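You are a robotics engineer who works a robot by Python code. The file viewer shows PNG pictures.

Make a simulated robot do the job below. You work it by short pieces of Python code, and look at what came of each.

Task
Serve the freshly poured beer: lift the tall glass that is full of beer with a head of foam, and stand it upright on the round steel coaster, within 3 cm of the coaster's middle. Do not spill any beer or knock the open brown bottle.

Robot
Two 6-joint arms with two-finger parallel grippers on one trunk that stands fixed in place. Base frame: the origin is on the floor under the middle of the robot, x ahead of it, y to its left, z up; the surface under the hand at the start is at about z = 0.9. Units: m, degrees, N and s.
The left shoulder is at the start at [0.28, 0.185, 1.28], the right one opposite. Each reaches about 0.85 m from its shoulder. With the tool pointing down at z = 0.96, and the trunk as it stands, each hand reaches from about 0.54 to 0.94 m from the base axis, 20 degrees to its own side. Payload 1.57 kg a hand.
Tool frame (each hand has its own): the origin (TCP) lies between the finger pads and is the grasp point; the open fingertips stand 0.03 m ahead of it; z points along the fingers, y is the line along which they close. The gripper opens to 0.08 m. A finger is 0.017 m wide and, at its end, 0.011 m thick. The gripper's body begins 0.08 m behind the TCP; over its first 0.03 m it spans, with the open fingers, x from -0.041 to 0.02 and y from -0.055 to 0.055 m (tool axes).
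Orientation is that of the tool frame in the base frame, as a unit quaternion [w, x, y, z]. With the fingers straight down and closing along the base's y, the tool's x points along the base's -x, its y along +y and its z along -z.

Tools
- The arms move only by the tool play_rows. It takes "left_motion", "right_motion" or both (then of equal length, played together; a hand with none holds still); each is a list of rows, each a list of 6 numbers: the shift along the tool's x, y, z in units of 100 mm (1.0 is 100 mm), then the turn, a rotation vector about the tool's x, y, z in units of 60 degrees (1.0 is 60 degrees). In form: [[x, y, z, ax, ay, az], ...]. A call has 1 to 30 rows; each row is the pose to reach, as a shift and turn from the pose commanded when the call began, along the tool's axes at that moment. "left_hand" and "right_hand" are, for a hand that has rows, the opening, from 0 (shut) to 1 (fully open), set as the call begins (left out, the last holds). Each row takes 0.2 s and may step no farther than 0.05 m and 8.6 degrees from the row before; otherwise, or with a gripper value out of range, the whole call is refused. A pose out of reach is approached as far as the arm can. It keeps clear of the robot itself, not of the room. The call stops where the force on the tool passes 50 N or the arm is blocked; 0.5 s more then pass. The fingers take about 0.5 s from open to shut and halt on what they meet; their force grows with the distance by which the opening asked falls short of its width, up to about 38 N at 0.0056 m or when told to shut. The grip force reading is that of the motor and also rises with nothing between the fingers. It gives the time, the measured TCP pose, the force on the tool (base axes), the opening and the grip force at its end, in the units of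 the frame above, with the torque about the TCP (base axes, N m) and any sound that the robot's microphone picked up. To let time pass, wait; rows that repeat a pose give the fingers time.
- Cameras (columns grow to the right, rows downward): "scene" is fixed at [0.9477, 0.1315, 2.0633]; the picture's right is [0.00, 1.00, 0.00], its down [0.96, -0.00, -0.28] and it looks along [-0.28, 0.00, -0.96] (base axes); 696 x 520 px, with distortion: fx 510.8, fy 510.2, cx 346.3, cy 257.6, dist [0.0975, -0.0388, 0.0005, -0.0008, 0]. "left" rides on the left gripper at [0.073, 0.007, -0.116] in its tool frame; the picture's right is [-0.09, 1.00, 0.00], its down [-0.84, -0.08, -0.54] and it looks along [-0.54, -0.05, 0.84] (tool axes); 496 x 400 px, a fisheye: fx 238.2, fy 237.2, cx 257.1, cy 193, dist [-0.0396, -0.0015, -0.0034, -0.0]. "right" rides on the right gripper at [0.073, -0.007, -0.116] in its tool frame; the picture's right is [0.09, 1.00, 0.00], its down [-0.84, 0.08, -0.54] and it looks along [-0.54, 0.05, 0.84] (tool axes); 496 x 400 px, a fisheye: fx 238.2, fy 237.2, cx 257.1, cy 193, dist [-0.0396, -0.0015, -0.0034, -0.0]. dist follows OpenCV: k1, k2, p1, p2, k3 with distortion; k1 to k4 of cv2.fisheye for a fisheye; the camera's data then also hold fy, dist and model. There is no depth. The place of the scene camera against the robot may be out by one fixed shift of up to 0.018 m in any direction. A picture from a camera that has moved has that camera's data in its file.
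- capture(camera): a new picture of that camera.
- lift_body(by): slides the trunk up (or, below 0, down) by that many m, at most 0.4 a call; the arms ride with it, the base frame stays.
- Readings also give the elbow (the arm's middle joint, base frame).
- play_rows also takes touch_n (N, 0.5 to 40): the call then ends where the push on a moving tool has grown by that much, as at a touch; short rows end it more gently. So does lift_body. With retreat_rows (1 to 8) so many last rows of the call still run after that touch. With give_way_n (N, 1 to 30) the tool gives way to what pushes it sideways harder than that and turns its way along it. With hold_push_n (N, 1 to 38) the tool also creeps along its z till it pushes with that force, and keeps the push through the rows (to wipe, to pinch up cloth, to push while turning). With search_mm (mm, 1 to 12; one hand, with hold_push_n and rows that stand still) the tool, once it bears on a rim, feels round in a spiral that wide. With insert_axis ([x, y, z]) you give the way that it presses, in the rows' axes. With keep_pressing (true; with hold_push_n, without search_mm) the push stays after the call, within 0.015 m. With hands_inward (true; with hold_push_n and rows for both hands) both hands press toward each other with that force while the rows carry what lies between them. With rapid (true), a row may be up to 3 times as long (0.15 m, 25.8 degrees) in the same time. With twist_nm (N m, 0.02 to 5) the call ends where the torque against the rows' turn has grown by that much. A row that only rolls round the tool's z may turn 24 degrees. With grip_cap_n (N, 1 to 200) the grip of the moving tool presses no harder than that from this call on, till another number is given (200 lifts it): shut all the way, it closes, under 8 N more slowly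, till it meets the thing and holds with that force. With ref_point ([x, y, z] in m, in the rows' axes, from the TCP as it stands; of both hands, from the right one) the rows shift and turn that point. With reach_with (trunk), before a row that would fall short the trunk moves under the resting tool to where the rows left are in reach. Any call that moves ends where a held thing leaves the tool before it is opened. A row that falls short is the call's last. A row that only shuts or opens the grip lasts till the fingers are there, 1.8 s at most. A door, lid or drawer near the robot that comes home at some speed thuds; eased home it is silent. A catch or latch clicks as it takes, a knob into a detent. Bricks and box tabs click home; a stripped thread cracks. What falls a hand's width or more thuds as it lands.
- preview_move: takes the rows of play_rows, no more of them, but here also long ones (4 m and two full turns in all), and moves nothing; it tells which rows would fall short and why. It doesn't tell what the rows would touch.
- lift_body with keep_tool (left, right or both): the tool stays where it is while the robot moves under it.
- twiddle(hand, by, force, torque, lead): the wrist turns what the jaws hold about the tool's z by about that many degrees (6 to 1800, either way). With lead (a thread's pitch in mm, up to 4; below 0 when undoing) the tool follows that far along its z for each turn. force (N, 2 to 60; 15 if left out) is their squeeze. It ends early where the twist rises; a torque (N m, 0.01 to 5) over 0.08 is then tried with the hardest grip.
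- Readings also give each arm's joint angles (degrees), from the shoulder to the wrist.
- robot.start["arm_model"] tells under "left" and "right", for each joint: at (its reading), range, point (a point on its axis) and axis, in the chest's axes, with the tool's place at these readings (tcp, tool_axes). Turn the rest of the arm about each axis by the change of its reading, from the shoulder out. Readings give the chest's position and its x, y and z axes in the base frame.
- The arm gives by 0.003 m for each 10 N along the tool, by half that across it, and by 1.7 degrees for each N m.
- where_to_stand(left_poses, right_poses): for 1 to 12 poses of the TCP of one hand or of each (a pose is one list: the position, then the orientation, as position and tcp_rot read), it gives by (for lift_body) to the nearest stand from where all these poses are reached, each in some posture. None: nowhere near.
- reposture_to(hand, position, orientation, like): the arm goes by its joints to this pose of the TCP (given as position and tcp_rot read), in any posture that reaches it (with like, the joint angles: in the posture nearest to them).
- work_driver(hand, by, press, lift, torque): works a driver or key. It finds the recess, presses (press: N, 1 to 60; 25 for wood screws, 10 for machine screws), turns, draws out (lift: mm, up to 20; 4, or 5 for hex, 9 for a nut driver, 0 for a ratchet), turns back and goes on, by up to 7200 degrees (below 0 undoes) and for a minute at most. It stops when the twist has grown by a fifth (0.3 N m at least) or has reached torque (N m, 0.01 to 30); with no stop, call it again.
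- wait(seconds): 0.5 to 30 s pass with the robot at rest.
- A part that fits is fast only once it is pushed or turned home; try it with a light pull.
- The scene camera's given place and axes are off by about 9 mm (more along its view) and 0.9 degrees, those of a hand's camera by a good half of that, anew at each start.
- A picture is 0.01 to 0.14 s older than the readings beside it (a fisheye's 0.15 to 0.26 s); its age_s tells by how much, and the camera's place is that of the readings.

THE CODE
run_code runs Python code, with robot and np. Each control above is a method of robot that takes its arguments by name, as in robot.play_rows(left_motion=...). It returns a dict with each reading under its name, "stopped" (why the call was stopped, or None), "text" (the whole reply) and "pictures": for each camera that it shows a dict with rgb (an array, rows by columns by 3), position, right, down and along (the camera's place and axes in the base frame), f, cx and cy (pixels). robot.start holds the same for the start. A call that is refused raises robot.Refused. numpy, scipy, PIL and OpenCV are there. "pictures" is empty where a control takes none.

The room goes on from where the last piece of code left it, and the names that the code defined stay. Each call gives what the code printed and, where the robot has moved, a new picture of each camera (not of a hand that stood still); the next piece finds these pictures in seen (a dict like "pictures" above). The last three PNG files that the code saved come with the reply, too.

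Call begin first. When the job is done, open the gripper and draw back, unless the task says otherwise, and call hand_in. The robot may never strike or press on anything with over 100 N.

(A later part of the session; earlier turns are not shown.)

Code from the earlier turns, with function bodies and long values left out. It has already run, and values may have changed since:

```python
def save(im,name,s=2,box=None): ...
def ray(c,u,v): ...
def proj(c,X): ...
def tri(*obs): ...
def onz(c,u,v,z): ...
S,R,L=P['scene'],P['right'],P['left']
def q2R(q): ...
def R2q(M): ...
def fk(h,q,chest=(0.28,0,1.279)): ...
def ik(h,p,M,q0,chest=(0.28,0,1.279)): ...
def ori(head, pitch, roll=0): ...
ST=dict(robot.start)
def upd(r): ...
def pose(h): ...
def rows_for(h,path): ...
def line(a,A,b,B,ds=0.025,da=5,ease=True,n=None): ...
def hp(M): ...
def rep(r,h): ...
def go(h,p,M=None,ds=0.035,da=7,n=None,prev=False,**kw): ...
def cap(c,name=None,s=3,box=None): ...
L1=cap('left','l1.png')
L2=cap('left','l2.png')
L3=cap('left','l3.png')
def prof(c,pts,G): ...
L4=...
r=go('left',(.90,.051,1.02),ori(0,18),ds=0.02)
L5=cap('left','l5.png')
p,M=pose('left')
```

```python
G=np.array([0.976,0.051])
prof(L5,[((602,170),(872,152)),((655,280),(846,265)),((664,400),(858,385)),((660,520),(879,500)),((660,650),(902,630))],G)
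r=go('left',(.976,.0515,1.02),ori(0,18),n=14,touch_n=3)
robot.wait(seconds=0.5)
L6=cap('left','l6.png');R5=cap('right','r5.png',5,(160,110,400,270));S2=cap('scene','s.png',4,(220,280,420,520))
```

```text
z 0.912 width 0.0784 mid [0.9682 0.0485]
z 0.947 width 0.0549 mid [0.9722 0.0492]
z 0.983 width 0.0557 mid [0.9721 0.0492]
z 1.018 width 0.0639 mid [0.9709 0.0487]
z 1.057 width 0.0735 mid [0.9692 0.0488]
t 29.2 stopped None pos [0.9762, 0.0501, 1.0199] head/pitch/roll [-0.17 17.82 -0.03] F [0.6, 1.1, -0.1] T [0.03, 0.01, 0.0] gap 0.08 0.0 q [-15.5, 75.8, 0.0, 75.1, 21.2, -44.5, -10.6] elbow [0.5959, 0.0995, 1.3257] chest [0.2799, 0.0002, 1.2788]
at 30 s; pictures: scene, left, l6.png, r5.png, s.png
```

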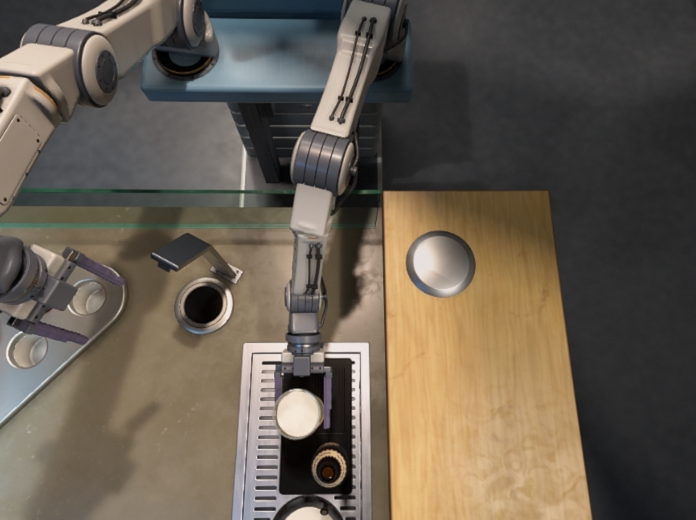

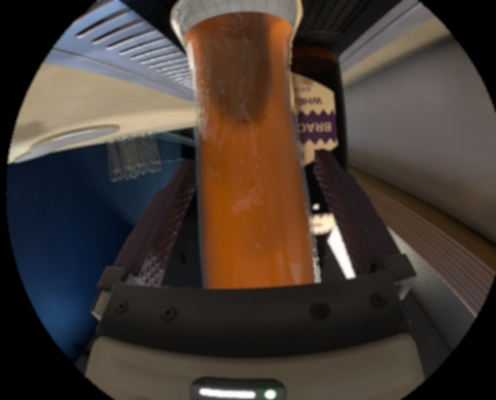

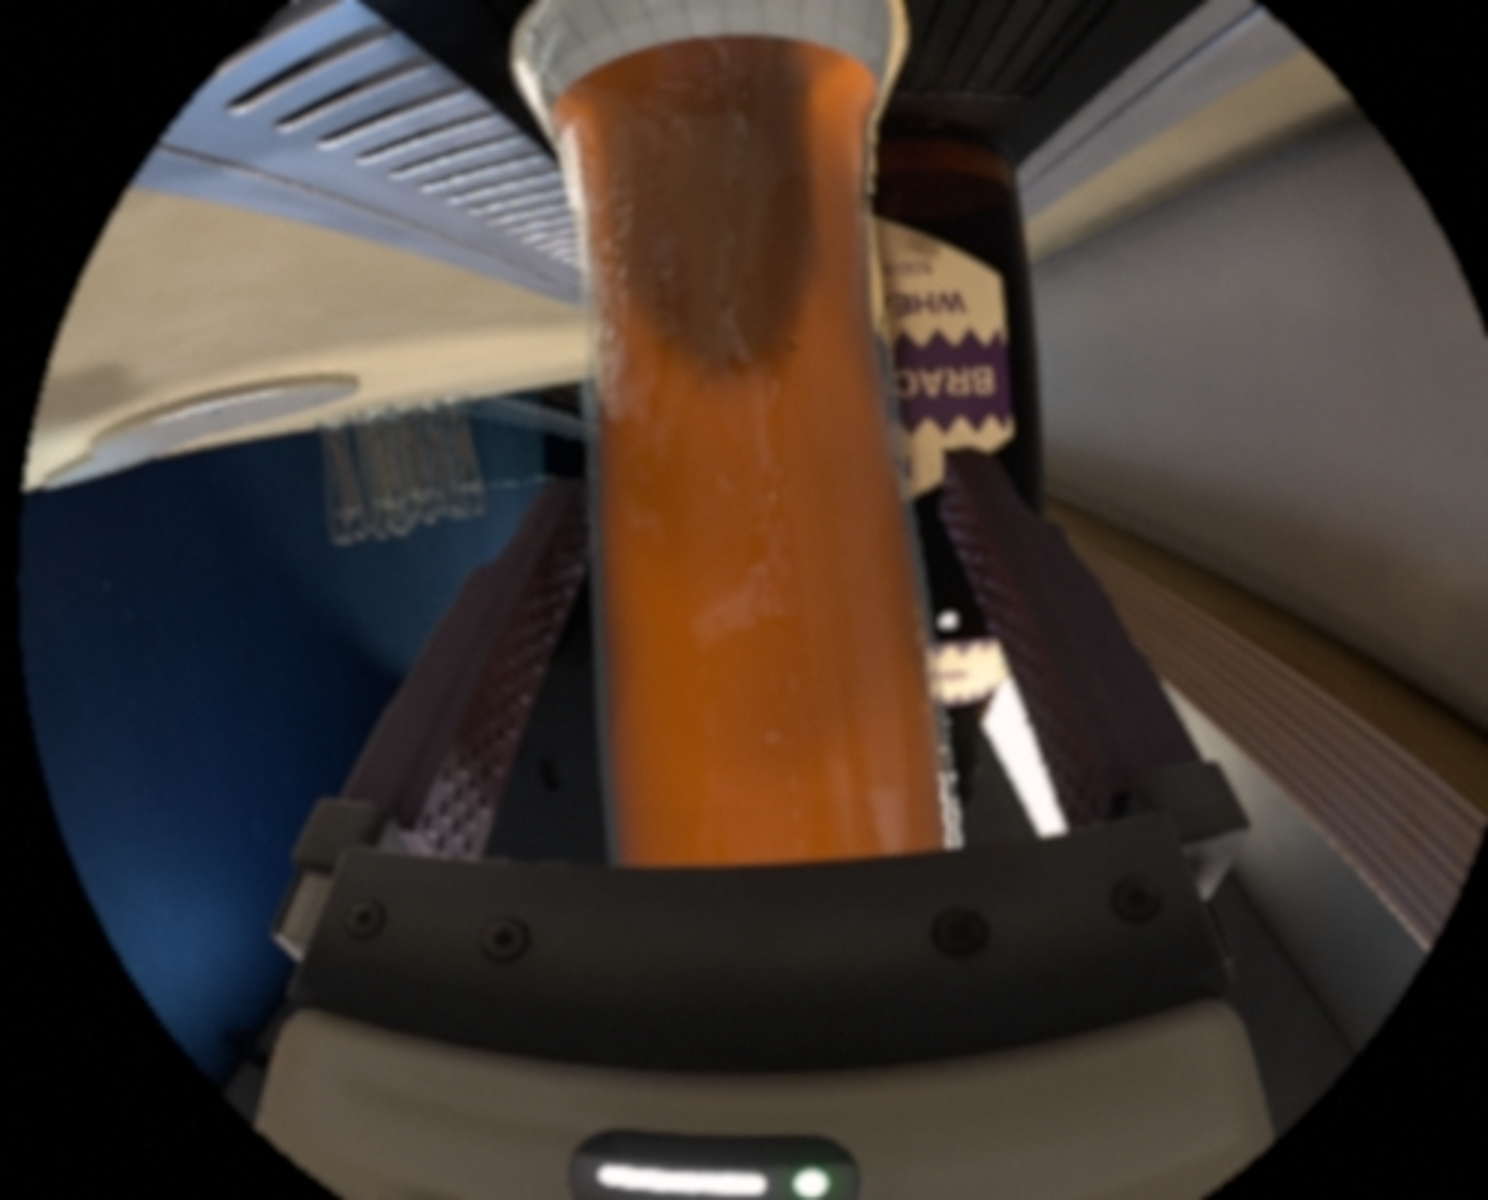

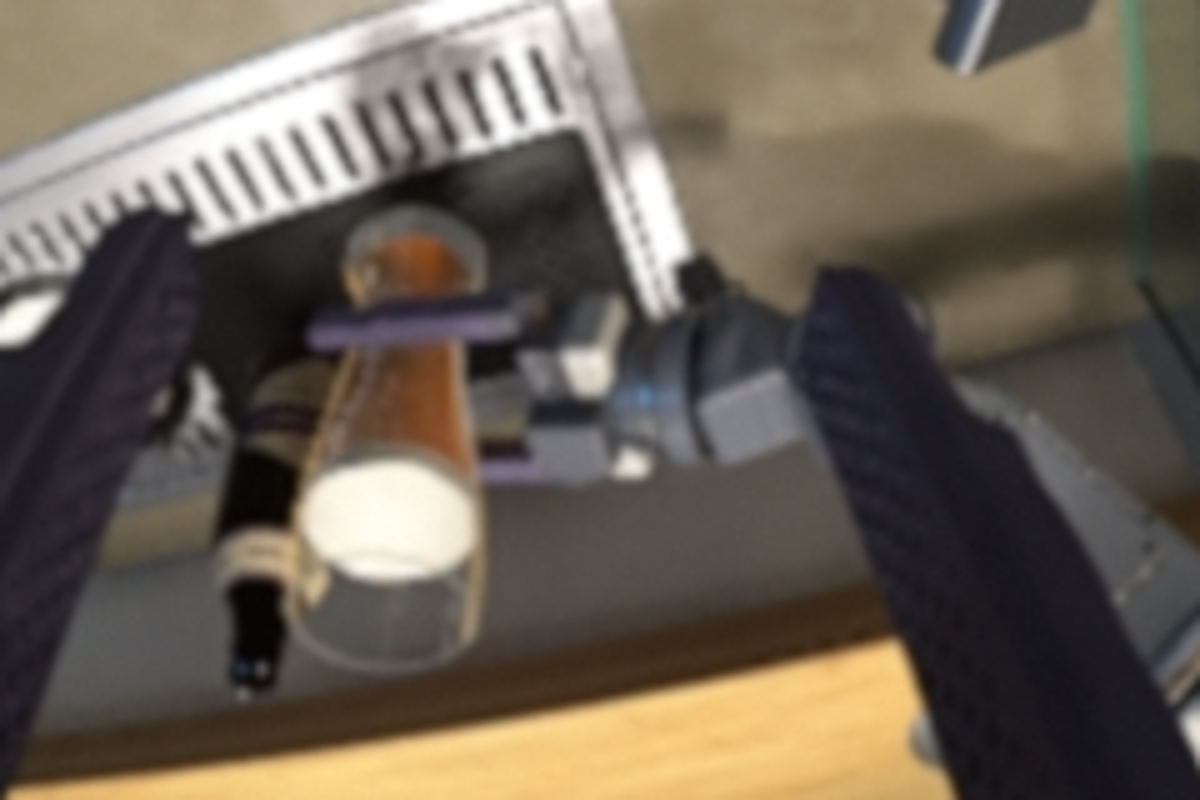

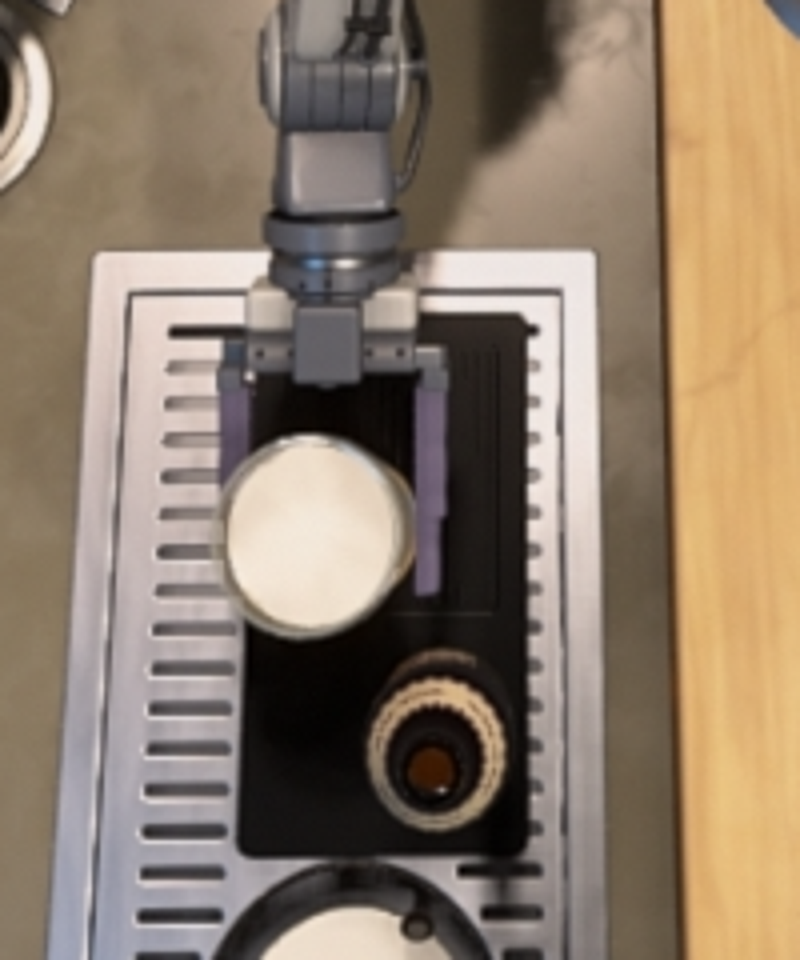

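```python
Z=[0.]*6
r=upd(robot.play_rows(left_motion=[Z]*8,left_hand=0,grip_cap_n=6));rep(r,'left')
r=upd(robot.play_rows(left_motion=[Z]*6,left_hand=0,grip_cap_n=36));rep(r,'left')
r=upd(robot.wait(seconds=1));rep(r,'left')
L7=cap('left','l7.png',2)
Pg,Mg=pose('left')
```

```text
t 32.4 stopped None pos [0.9767, 0.0502, 1.0204] head/pitch/roll [ 0.03 17.82  0.16] F [0.0, -3.1, 1.1] T [0.06, -0.02, -0.04] gap 0.0658 6.2 q [-15.6, 75.9, 0.0, 74.9, 21.3, -44.3, -10.9] elbow [0.5937, 0.0963, 1.3227] chest [0.2799, -0.0, 1.2788]
t 33.7 stopped None pos [0.9767, 0.0501, 1.0204] head/pitch/roll [-0.04 17.82  0.23] F [0.4, -1.7, 1.2] T [0.02, 0.0, 0.03] gap 0.0658 36.0 q [-15.6, 75.9, 0.0, 74.9, 21.3, -44.3, -11.0] elbow [0.5937, 0.0963, 1.3227] chest [0.2799, -0.0, 1.2788]
t 34.7 stopped None pos [0.9767, 0.0502, 1.0204] head/pitch/roll [-0.14 17.82  0.14] F [0.1, -2.6, 1.2] T [-0.02, -0.03, -0.04] gap 0.0658 36.9 q [-15.5, 75.9, 0.0, 74.9, 21.2, -44.3, -10.9] elbow [0.5937, 0.0963, 1.3227] chest [0.2799, -0.0, 1.2788]
at 35 s; pictures: scene, left, l7.png
```

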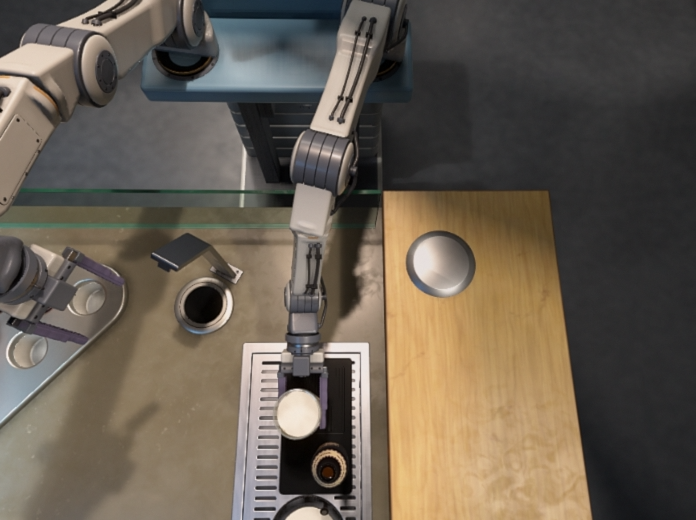

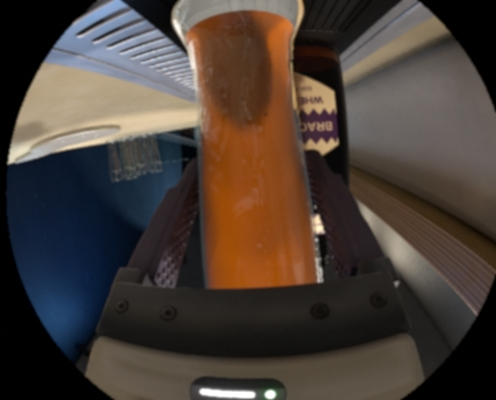

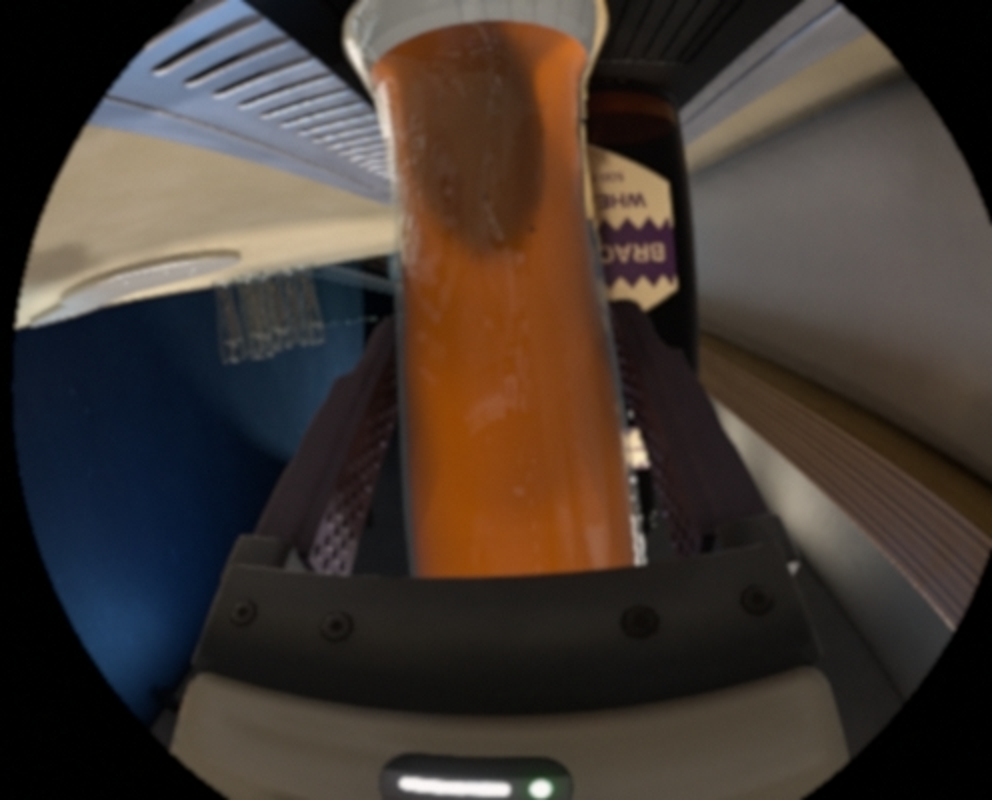

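```python
r=go('left',Pg+[-.003,0,.03],n=10)
r=upd(robot.wait(seconds=1.5));rep(r,'left')
L8=cap('left','l8.png',2);R6=cap('right','r6.png',5,(160,110,400,270))
```

```text
t 37.5 stopped None pos [0.9736, 0.0503, 1.0482] head/pitch/roll [ 0.46 17.98  0.3 ] F [0.5, 0.3, -2.4] T [0.0, 0.04, 0.0] gap 0.0703 38.2 q [-15.8, 71.1, 0.0, 79.1, 22.5, -43.7, -11.9] elbow [0.5907, 0.0951, 1.3526] chest [0.2804, 0.0002, 1.2786]
t 39.0 stopped None pos [0.9734, 0.0502, 1.0482] head/pitch/roll [ 0.46 17.82  0.3 ] F [1.0, -0.5, -2.6] T [0.01, 0.05, -0.02] gap 0.0703 38.1 q [-15.8, 71.1, 0.0, 79.1, 22.4, -43.9, -11.8] elbow [0.5907, 0.0951, 1.3526] chest [0.2804, 0.0002, 1.2786]
at 39 s; pictures: scene, left, l8.png, r6.png
```

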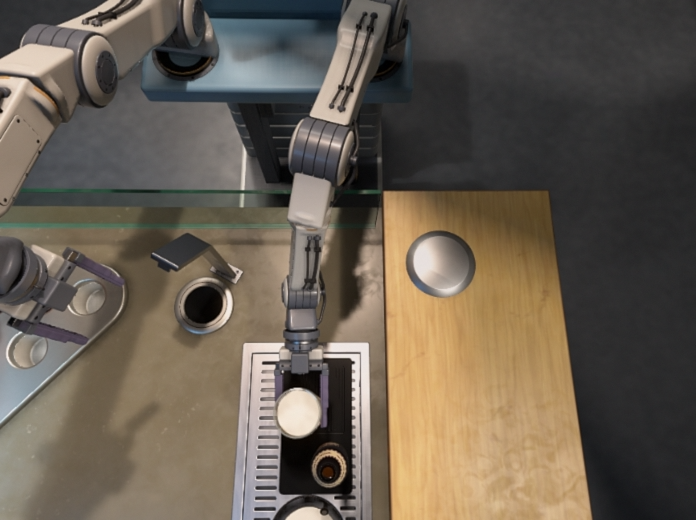

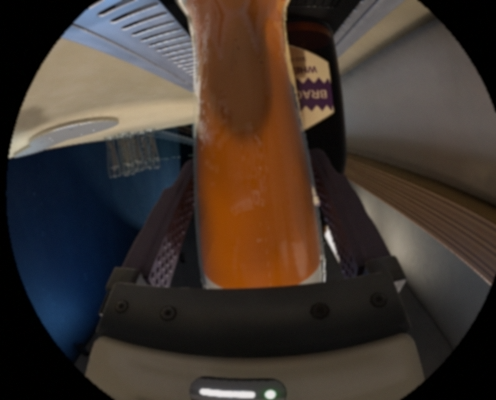

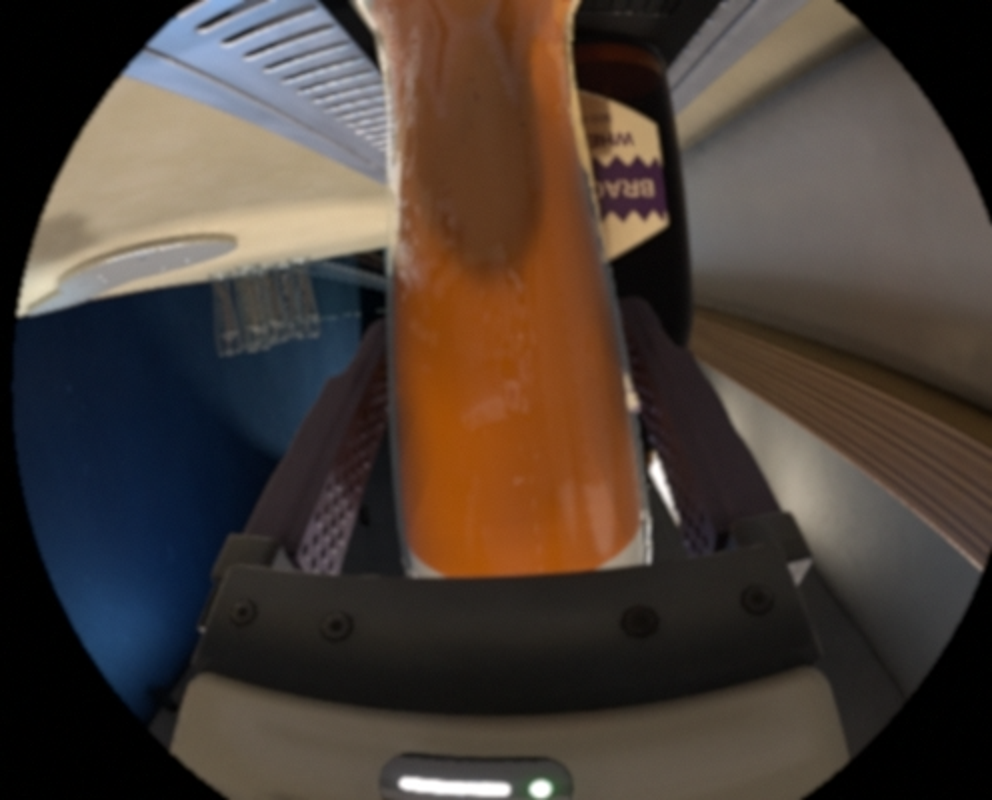

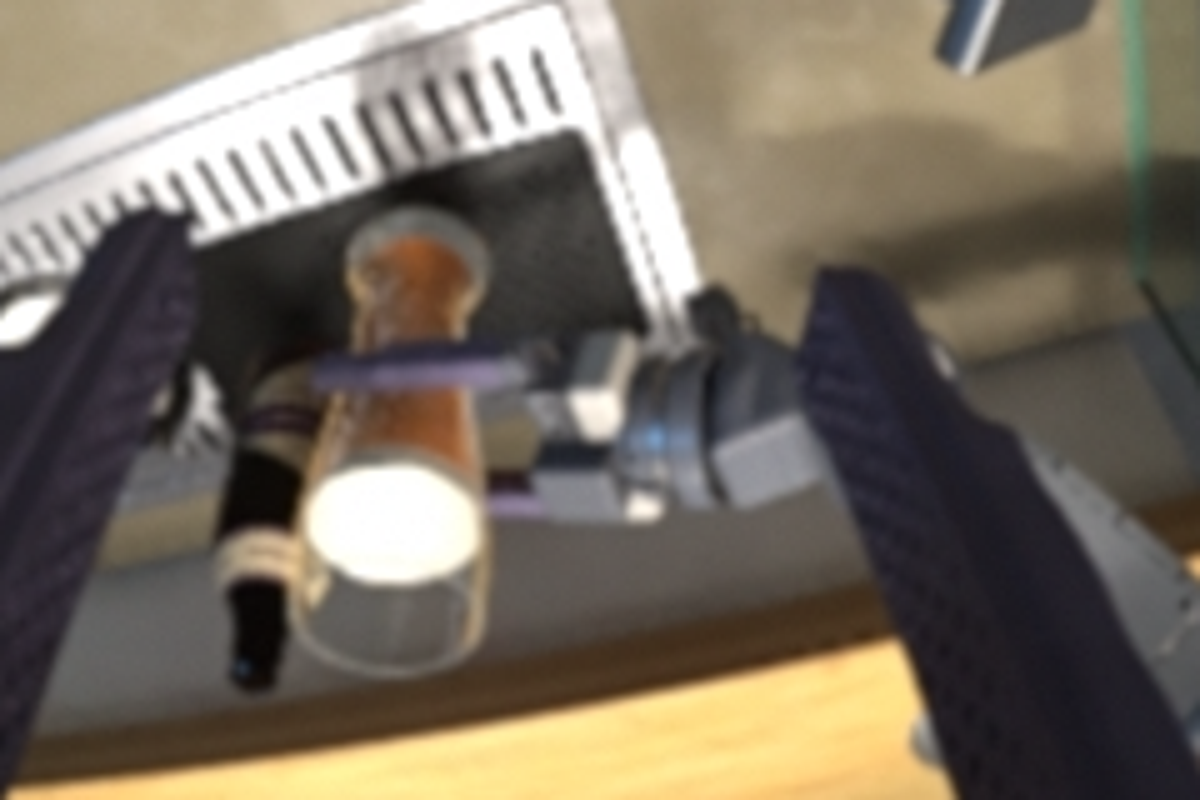

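```python
r=upd(robot.wait(seconds=3));rep(r,'left');print(r['text'])
La=cap('left');Ra=cap('right')
def rel(h,d,n=4,hold=0,**kw):
    p,M=pose(h);d=np.array(d,float)
    rows=rows_for(h,line(p,M,p+d,M,n=n));rows+= [rows[-1]]*hold
    r=upd(robot.play_rows(**{h+'_motion':rows},**kw));rep(r,h);return r
r=rel('left',(0,0,.004),n=5,hold=5)
Lb=cap('left');Rb=cap('right')
save(np.hstack([L7['rgb'][:,150:350],L8['rgb'][:,150:350],La['rgb'][:,150:350],Lb['rgb'][:,150:350]]),'a.png',2)
save(np.hstack([x['rgb'][140:255,200:280] for x in (R5,R6,Ra,Rb)]),'b.png',5)
```

```text
t 42.0 stopped None pos [0.9734, 0.0502, 1.0482] head/pitch/roll [ 0.46 17.82  0.3 ] F [0.1, 0.1, -3.4] T [0.0, 0.02, 0.02] gap 0.0703 37.8 q [-15.8, 71.1, 0.0, 79.1, 22.4, -43.9, -11.8] elbow [0.5907, 0.0951, 1.3526] chest [0.2804, 0.0002, 1.2786]
clock: 42.0
left_position: [0.9734, 0.0502, 1.0482]
left_tcp_rot: [0.589, -0.001, 0.808, 0.004]
left_contact_force: [0.1, 0.1, -3.4]
left_mean force: [0.02, 0.15, -3.13]
left_torque: [0.0, 0.02, 0.02]
left_finger_gap: 0.0703
left_grip_force: 37.8
left_joint angles: [-15.8, 71.1, 0.0, 79.1, 22.4, -43.9, -11.8]
left_elbow: [0.5907, 0.0951, 1.3526]
right_position: [0.8291, -0.2204, 1.3604]
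right_tcp_rot: [0.073, -0.535, 0.84, 0.048]
right_contact_force: [0.2, -0.9, 0.2]
right_mean force: [-0.16, 0.07, 0.11]
right_torque: [-0.01, 0.03, 0.01]
right_finger_gap: 0.0798
right_grip_force: 0.0
right_joint angles: [7.5, 46.2, 0.0, 30.6, 9.7, 100.1, -70.4]
right_elbow: [0.5389, -0.2177, 1.4799]
trunk travel left (down, up): [-0.875, 0.115]
chest position: [0.2804, 0.0002, 1.2786]
chest axes: [[1.0, 0.0, -0.0005], [0.0, 1.0, 0.0], [0.0005, 0.0, 1.0]]
t 44.1 stopped None pos [0.9742, 0.0512, 1.0525] head/pitch/roll [ 0.46 17.82  0.3 ] F [-0.8, -0.5, -8.6] T [-0.02, 0.03, 0.0] gap 0.0703 38.0 q [-15.8, 70.6, 0.0, 79.3, 22.5, -43.5, -12.0] elbow [0.5893, 0.0978, 1.3566] chest [0.2804, 0.0002, 1.2786]
at 44 s; pictures: scene, left, a.png, b.png
```

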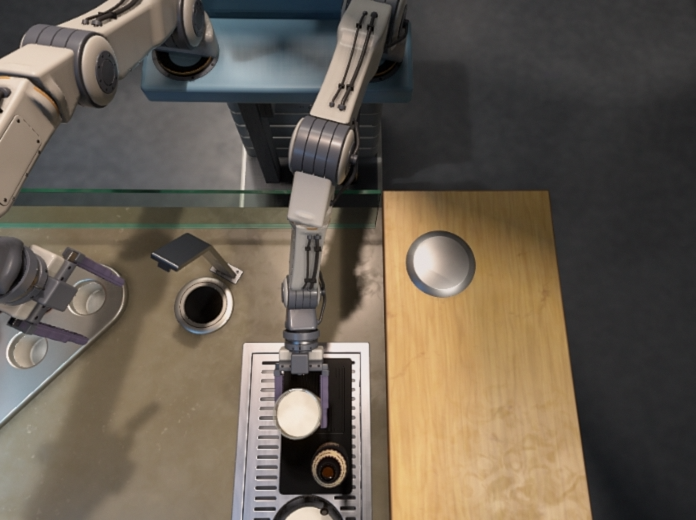

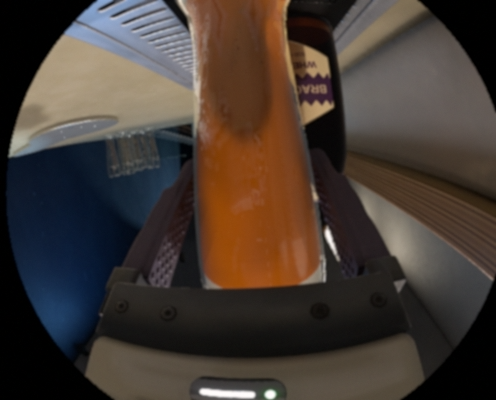

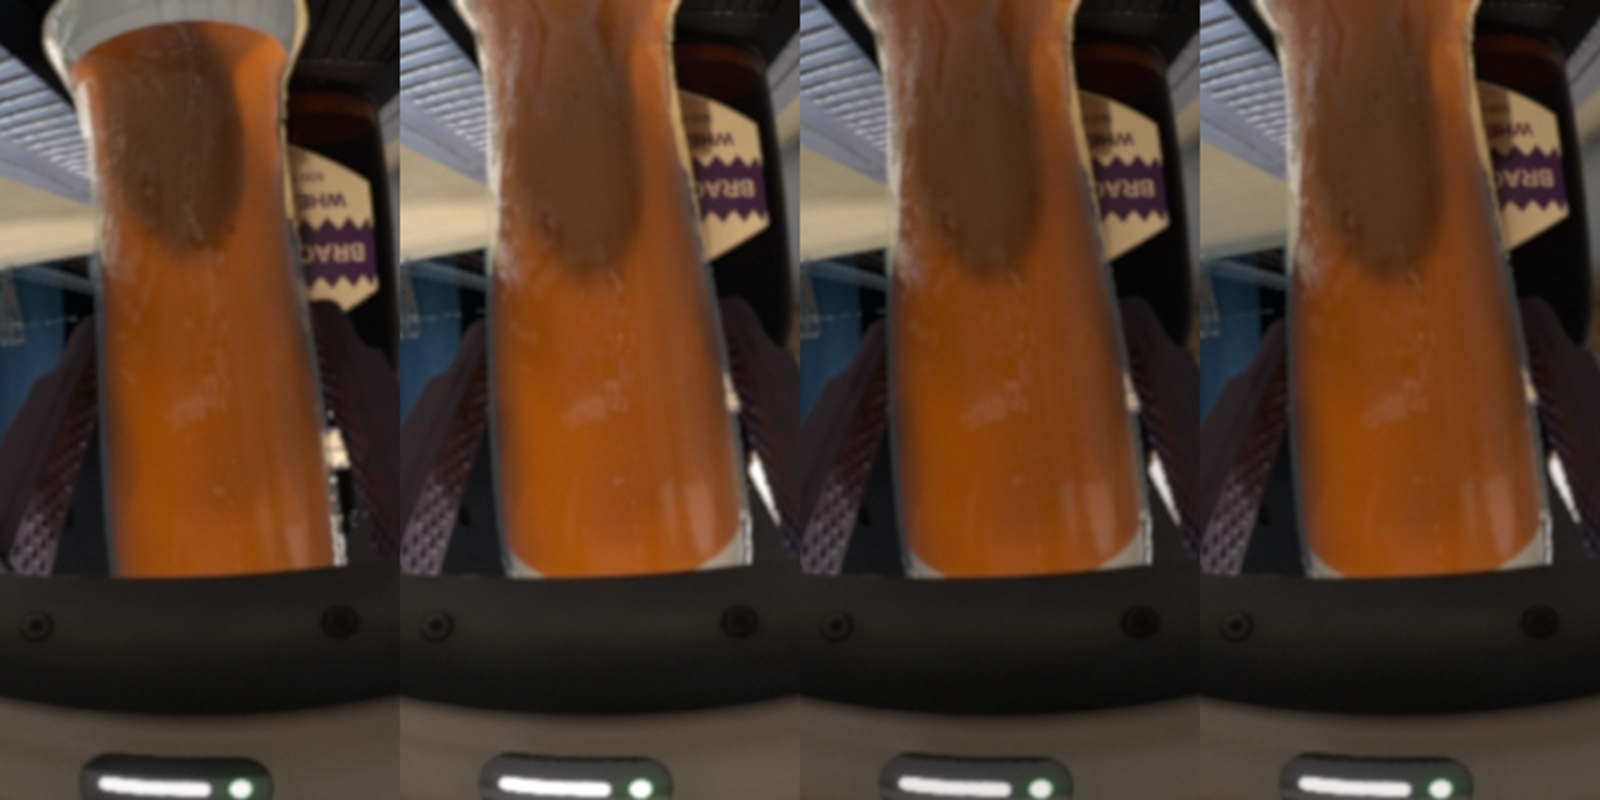

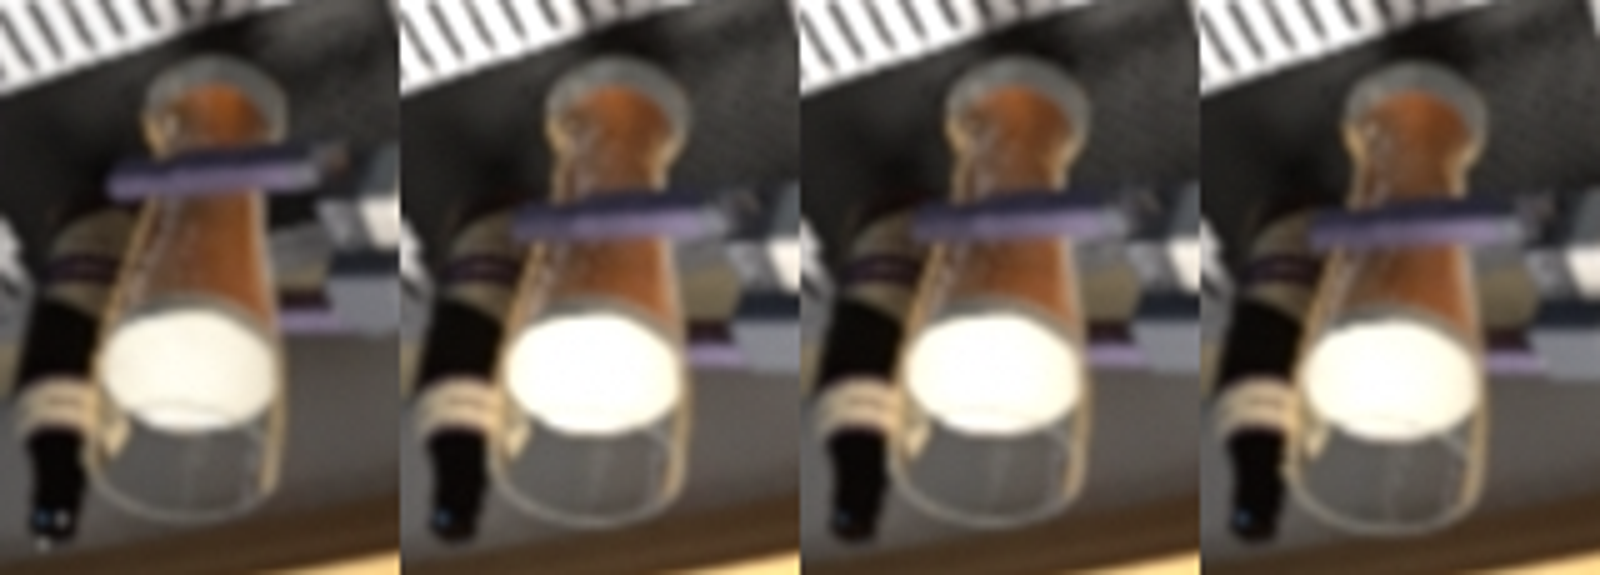

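```python
for i in range(3):
    r=upd(robot.wait(seconds=4));print(r['left_mean force'],r['left_finger_gap'],r['left_grip_force'],r['left_position'])
Lc=cap('left')
r=rel('left',(0,0,.004),n=5,hold=5)
for i in range(2):
    r=upd(robot.wait(seconds=4));print(r['left_mean force'],r['left_finger_gap'],r['left_grip_force'],r['left_position'])
Ld=cap('left');Rd=cap('right')
save(np.hstack([x['rgb'][200:300,180:340] for x in (La,Lb,Lc,Ld)]),'a.png',2.5)
save(np.hstack([x['rgb'][140:255,200:280] for x in (R5,Ra,Rb,Rd)]),'b.png',5)
```

```text
[0.08, 0.17, -9.01] 0.0703 37.5 [0.9742, 0.0512, 1.0524]
[-0.1, -0.18, -8.99] 0.0703 37.7 [0.9742, 0.0512, 1.0524]
[-0.03, 0.03, -9.08] 0.0703 38.5 [0.9742, 0.0511, 1.0524]
t 58.2 stopped None pos [0.9746, 0.0504, 1.0558] head/pitch/roll [ 0.46 17.82  0.3 ] F [0.3, -0.1, -8.6] T [0.0, 0.05, 0.0] gap 0.0703 38.3 q [-15.7, 70.0, 0.0, 79.7, 22.6, -43.3, -12.1] elbow [0.5892, 0.0982, 1.3576] chest [0.2804, 0.0002, 1.2786]
[0.07, 0.0, -9.07] 0.0703 37.7 [0.9746, 0.0504, 1.0557]
[0.1, -0.08, -9.01] 0.0703 38.0 [0.9746, 0.0504, 1.0557]
at 66 s; pictures: scene, left, a.png, b.png
```

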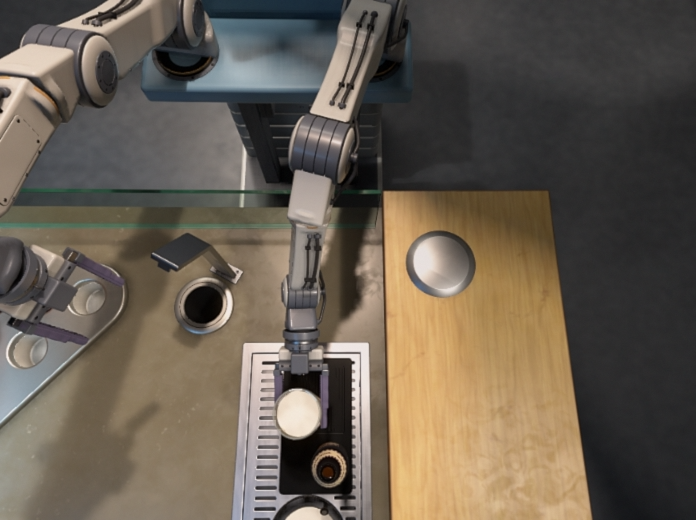

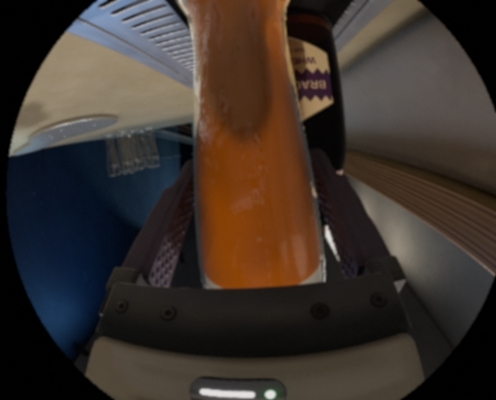

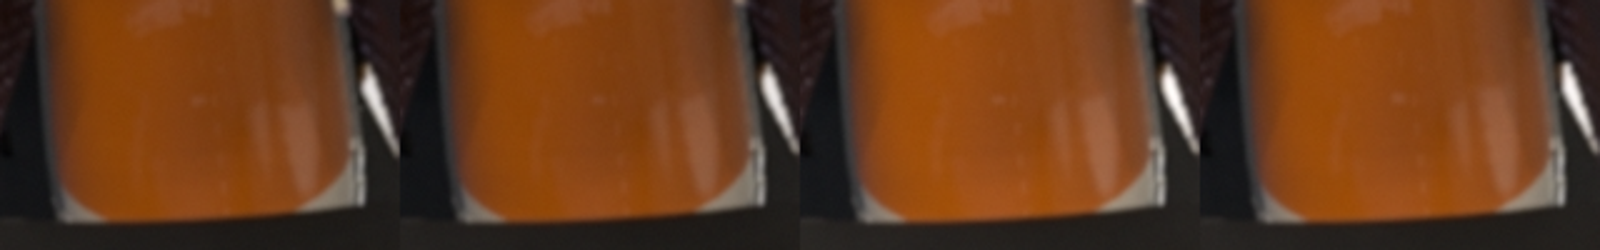

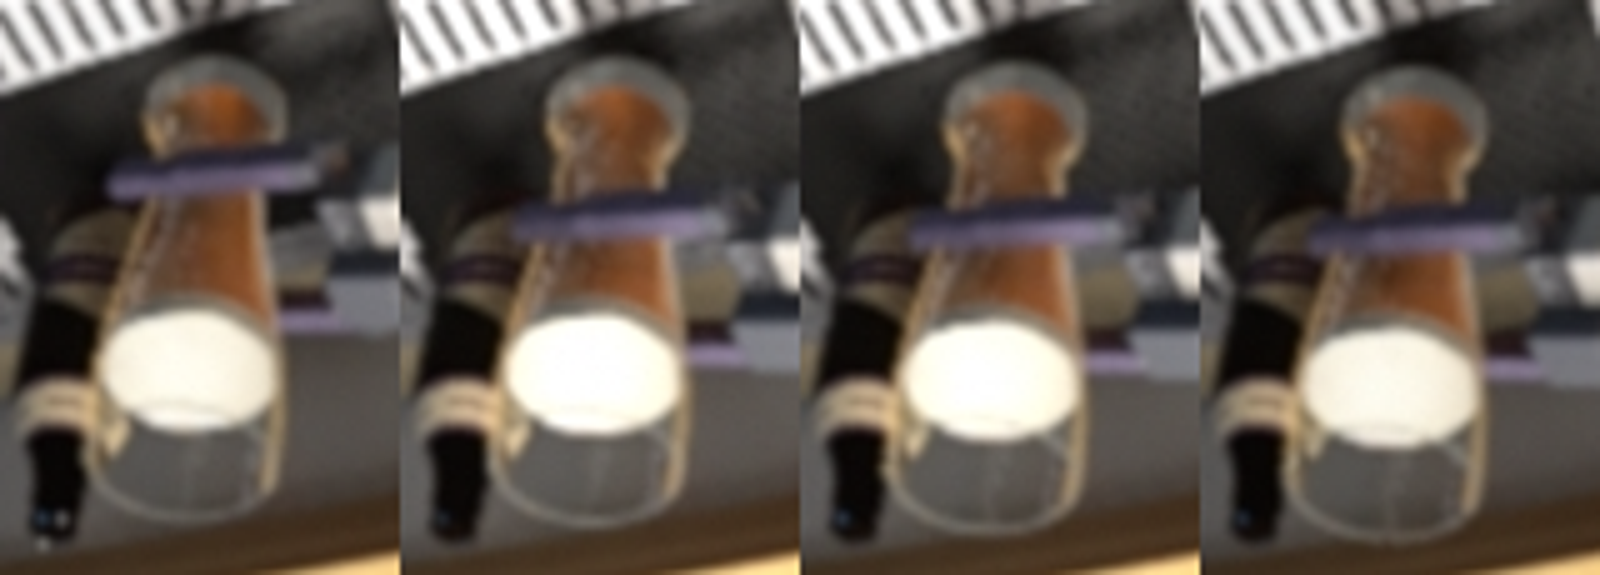

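```python
p,M=pose('left')
zs=[.006,.012,.012,.006,0,0,.008,.016,.016,.008,0,0,.012,.012,0,0,0,0]
r=upd(robot.play_rows(left_motion=rows_for('left',[(p+[0,0,z],M) for z in zs])));rep(r,'left')
r=upd(robot.wait(seconds=2));print(r['left_mean force'],r['left_finger_gap'],r['left_grip_force'],r['left_position'])
Le=cap('left');Re=cap('right')
save(np.hstack([x['rgb'][0:300,170:340] for x in (Ld,Le)]),'a.png',3)
print('coaster L-only',tri((L,725/3,606/3),(L1,767/3,337/3)),tri((R,1287/3,530/3),(L,725/3,606/3),(L1,767/3,337/3)))
print('wood corner',tri((L,1027/3,403/3),(L1,1251/3,150/3)),tri((L,545/3,438/3),(L1,537/3,20/3)))
print(onz(L1,767/3,337/3,1.125),onz(L,725/3,606/3,1.125),onz(R,1287/3,530/3,1.125),onz(S,441,264,1.125))
```

```text
t 69.9 stopped None pos [0.9728, 0.051, 1.0572] head/pitch/roll [ 0.46 17.82  0.3 ] F [-0.4, -0.5, -9.4] T [0.0, 0.04, 0.0] gap 0.0703 37.7 q [-15.7, 69.7, 0.0, 80.0, 22.5, -43.4, -12.0] elbow [0.5882, 0.0976, 1.3607] chest [0.2804, 0.0002, 1.2786]
[-0.06, -0.01, -9.03] 0.0703 38.0 [0.9727, 0.0511, 1.057]
coaster L-only (array([0.7065, 0.3156, 1.0997]), [0.0011, 0.0011]) (array([0.6952, 0.317 , 1.1222]), [0.0023, 0.0042, 0.0028])
wood corner (array([0.5502, 0.5391, 1.1142]), [0.0009, 0.0009]) (array([0.548 , 0.2074, 1.1087]), [0.0012, 0.0012])
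[0.6964 0.3153 1.125 ] [0.6882 0.3185 1.125 ] [0.696  0.3167 1.125 ] [0.6838 0.3126 1.125 ]
at 72 s; pictures: scene, a.png
```

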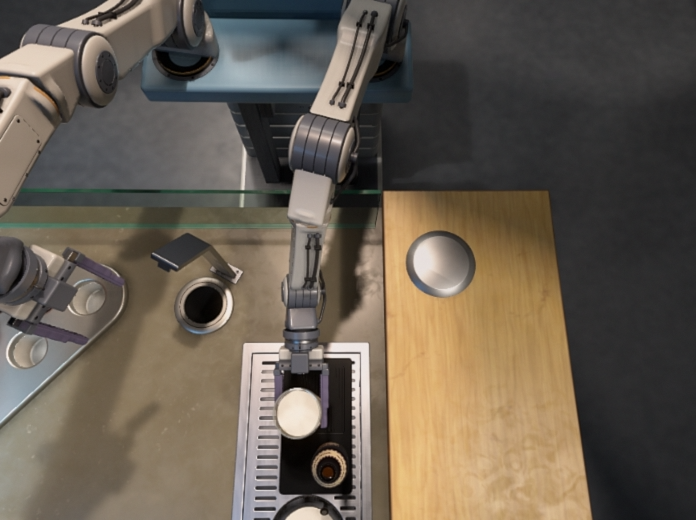

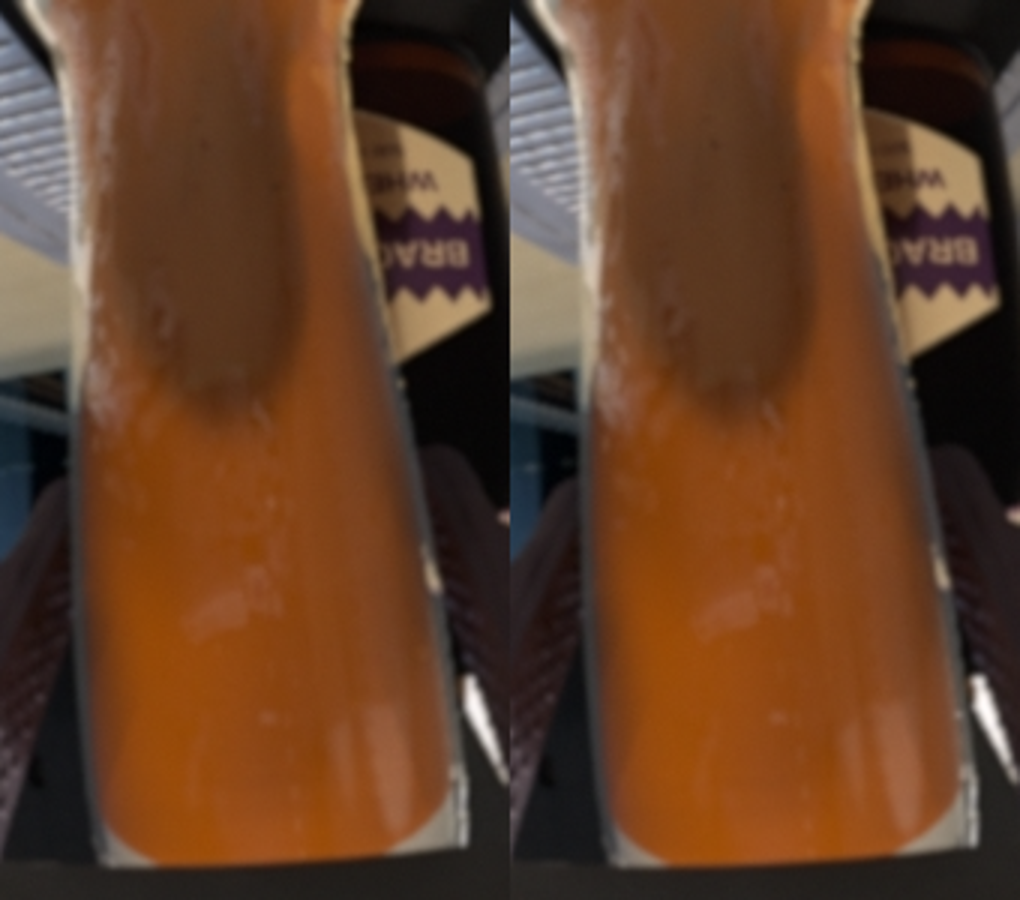

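```python
Mc=ori(0.4,17.8)
r=go('left',(.955,.05,1.14),Mc,n=22)
r=upd(robot.wait(seconds=1));print(r['left_mean force'],r['left_finger_gap'])
if r['left_finger_gap']<0.071 and r['left_mean force'][2]<-8.5:
    r=go('left',(.92,.05,1.33),Mc,n=30)
    r=upd(robot.wait(seconds=1));print(r['left_mean force'],r['left_finger_gap'])
Lf=cap('left');Rf=cap('right','r.png',2.5)
```

```text
t 77.4 stopped None pos [0.958, 0.0494, 1.1414] head/pitch/roll [ 0.14 18.14 -0.13] F [1.0, -0.4, -9.4] T [0.03, 0.0, -0.01] gap 0.0703 37.8 q [-16.4, 55.9, 0.0, 90.6, 24.6, -40.5, -13.8] elbow [0.5581, 0.1028, 1.4341] chest [0.2804, 0.0002, 1.2786]
[0.1, -0.08, -9.03] 0.0703
t 84.7 stopped None pos [0.9189, 0.0494, 1.3276] head/pitch/roll [ 0.14 17.82 -0.14] F [0.0, 0.1, -9.8] T [0.0, 0.02, 0.03] gap 0.0703 38.1 q [-17.7, 29.5, 0.0, 98.4, 42.5, -25.5, -33.9] elbow [0.4648, 0.1265, 1.5467] chest [0.2804, 0.0002, 1.2787]
[-0.2, 0.15, -8.89] 0.0703
at 86 s; pictures: scene, left, r.png
```

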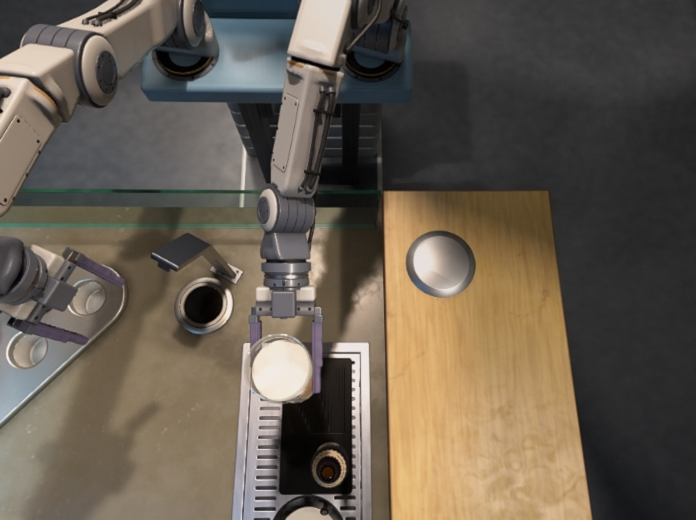

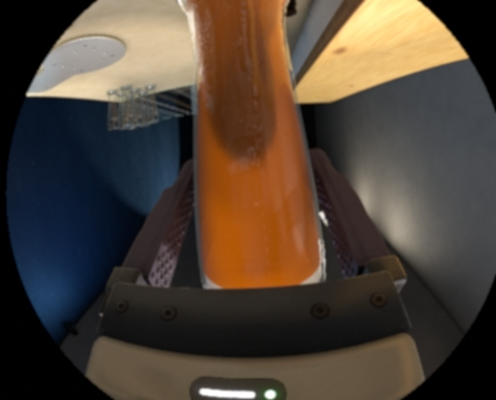

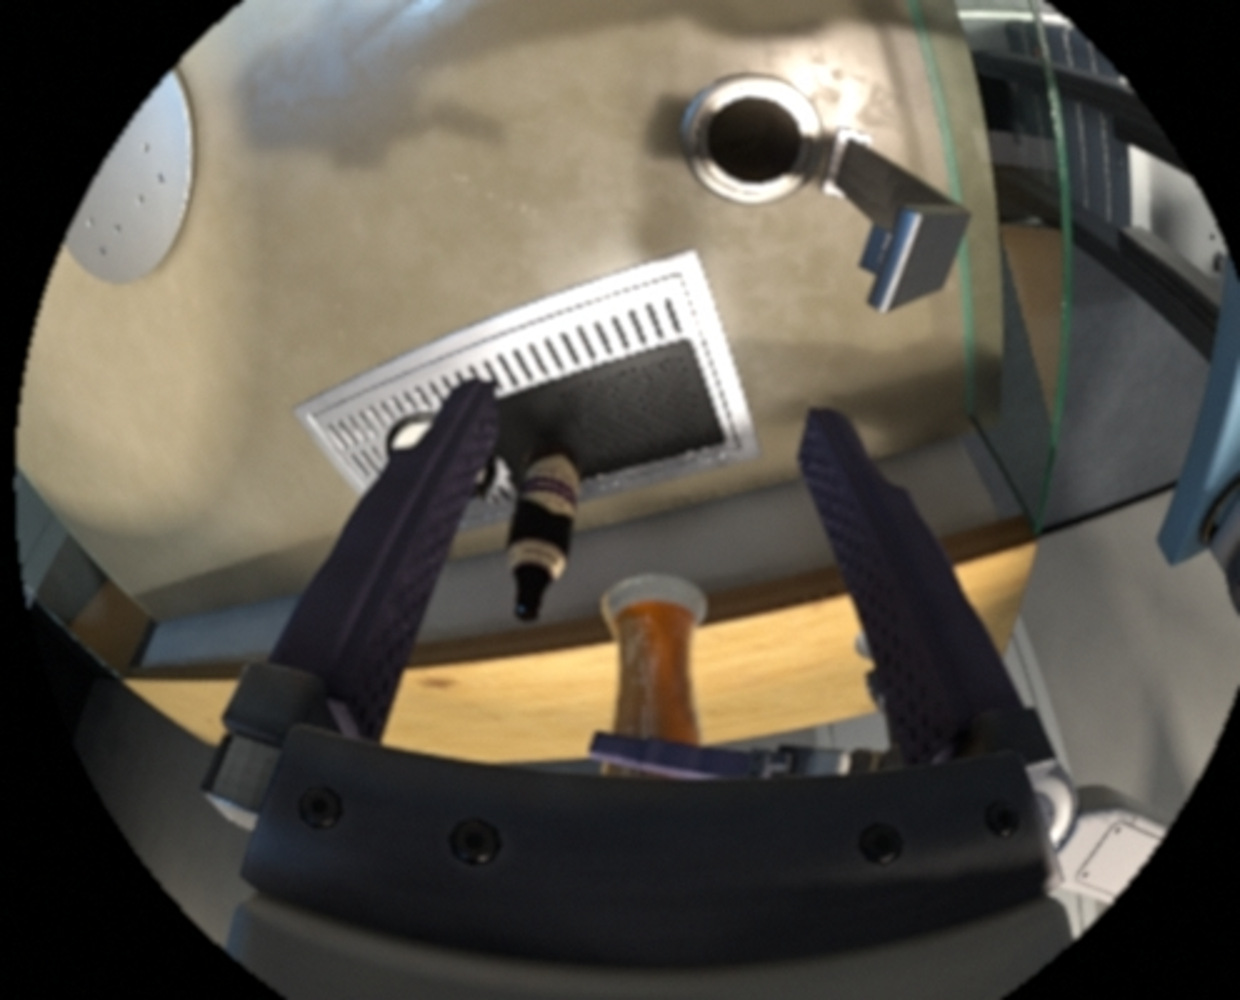

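```python
a,A=pose('left');b=np.array([.70,.316,1.32]);B=ori(58,17.8)
q=ST['left_joint angles']
for p,M in line(a,A,b,B,n=8,ease=False):
    q,e=ik('left',p,M,q);print(p,hp(M),q.round(0),round(e,4))
mid=(a+b)/2;Mm=ori(29,17.8)
go('left',b,B,n=30,prev=True)
r=go('left',mid,Mm,n=28)
if r['left_finger_gap']<0.071 and not r['stopped']:
    r=go('left',b,B,n=28)
r=upd(robot.wait(seconds=1));print(r['left_mean force'],r['left_finger_gap'])
```

```text
[0.8917 0.0828 1.3266] [ 7.37 17.82 -0.12] [-18.  26.   0. 105.  51. -32. -38.] 0.0
[0.8643 0.1161 1.3256] [14.61 17.83 -0.1 ] [-18.  23.   0. 110.  58. -37. -40.] 0.0
[0.8369 0.1494 1.3247] [21.84 17.83 -0.08] [-18.  20.   0. 115.  63. -43. -41.] 0.0
[0.8095 0.1828 1.3237] [29.07 17.83 -0.07] [-17.  18.   0. 119.  68. -48. -42.] 0.0
[0.7822 0.2161 1.3228] [36.3  17.82 -0.05] [-16.  16.   0. 123.  73. -52. -42.] 0.0
[0.7548 0.2494 1.3219] [43.54 17.82 -0.03] [-15.  14.   0. 125.  77. -56. -42.] 0.0
[0.7274 0.2827 1.3209] [50.77 17.81 -0.01] [-12.  13.   0. 128.  81. -59. -41.] 0.0
[0.7   0.316 1.32 ] [58.  17.8  0. ] [ -9.  12.   0. 130.  84. -62. -41.] 0.0
every row is in reach
t 91.5 stopped None pos [0.8082, 0.1834, 1.3254] head/pitch/roll [29.29 17.49  0.27] F [0.0, 0.4, -7.6] T [0.04, 0.01, 0.03] gap 0.0703 38.4 q [-17.4, 17.4, 0.0, 119.7, 68.2, -48.2, -41.7] elbow [0.4061, 0.1472, 1.5838] chest [0.2803, 0.0003, 1.2787]
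t 97.3 stopped None pos [0.7009, 0.3176, 1.3202] head/pitch/roll [57.82 18.25 -0.05] F [-0.1, -0.6, -9.3] T [0.01, 0.01, 0.01] gap 0.0703 37.9 q [-9.1, 11.3, 0.0, 129.7, 84.0, -61.4, -41.1] elbow [0.3789, 0.1699, 1.596] chest [0.2802, 0.0004, 1.2787]
[-0.25, -0.01, -9.15] 0.0703
at 98 s; pictures: scene, left
```

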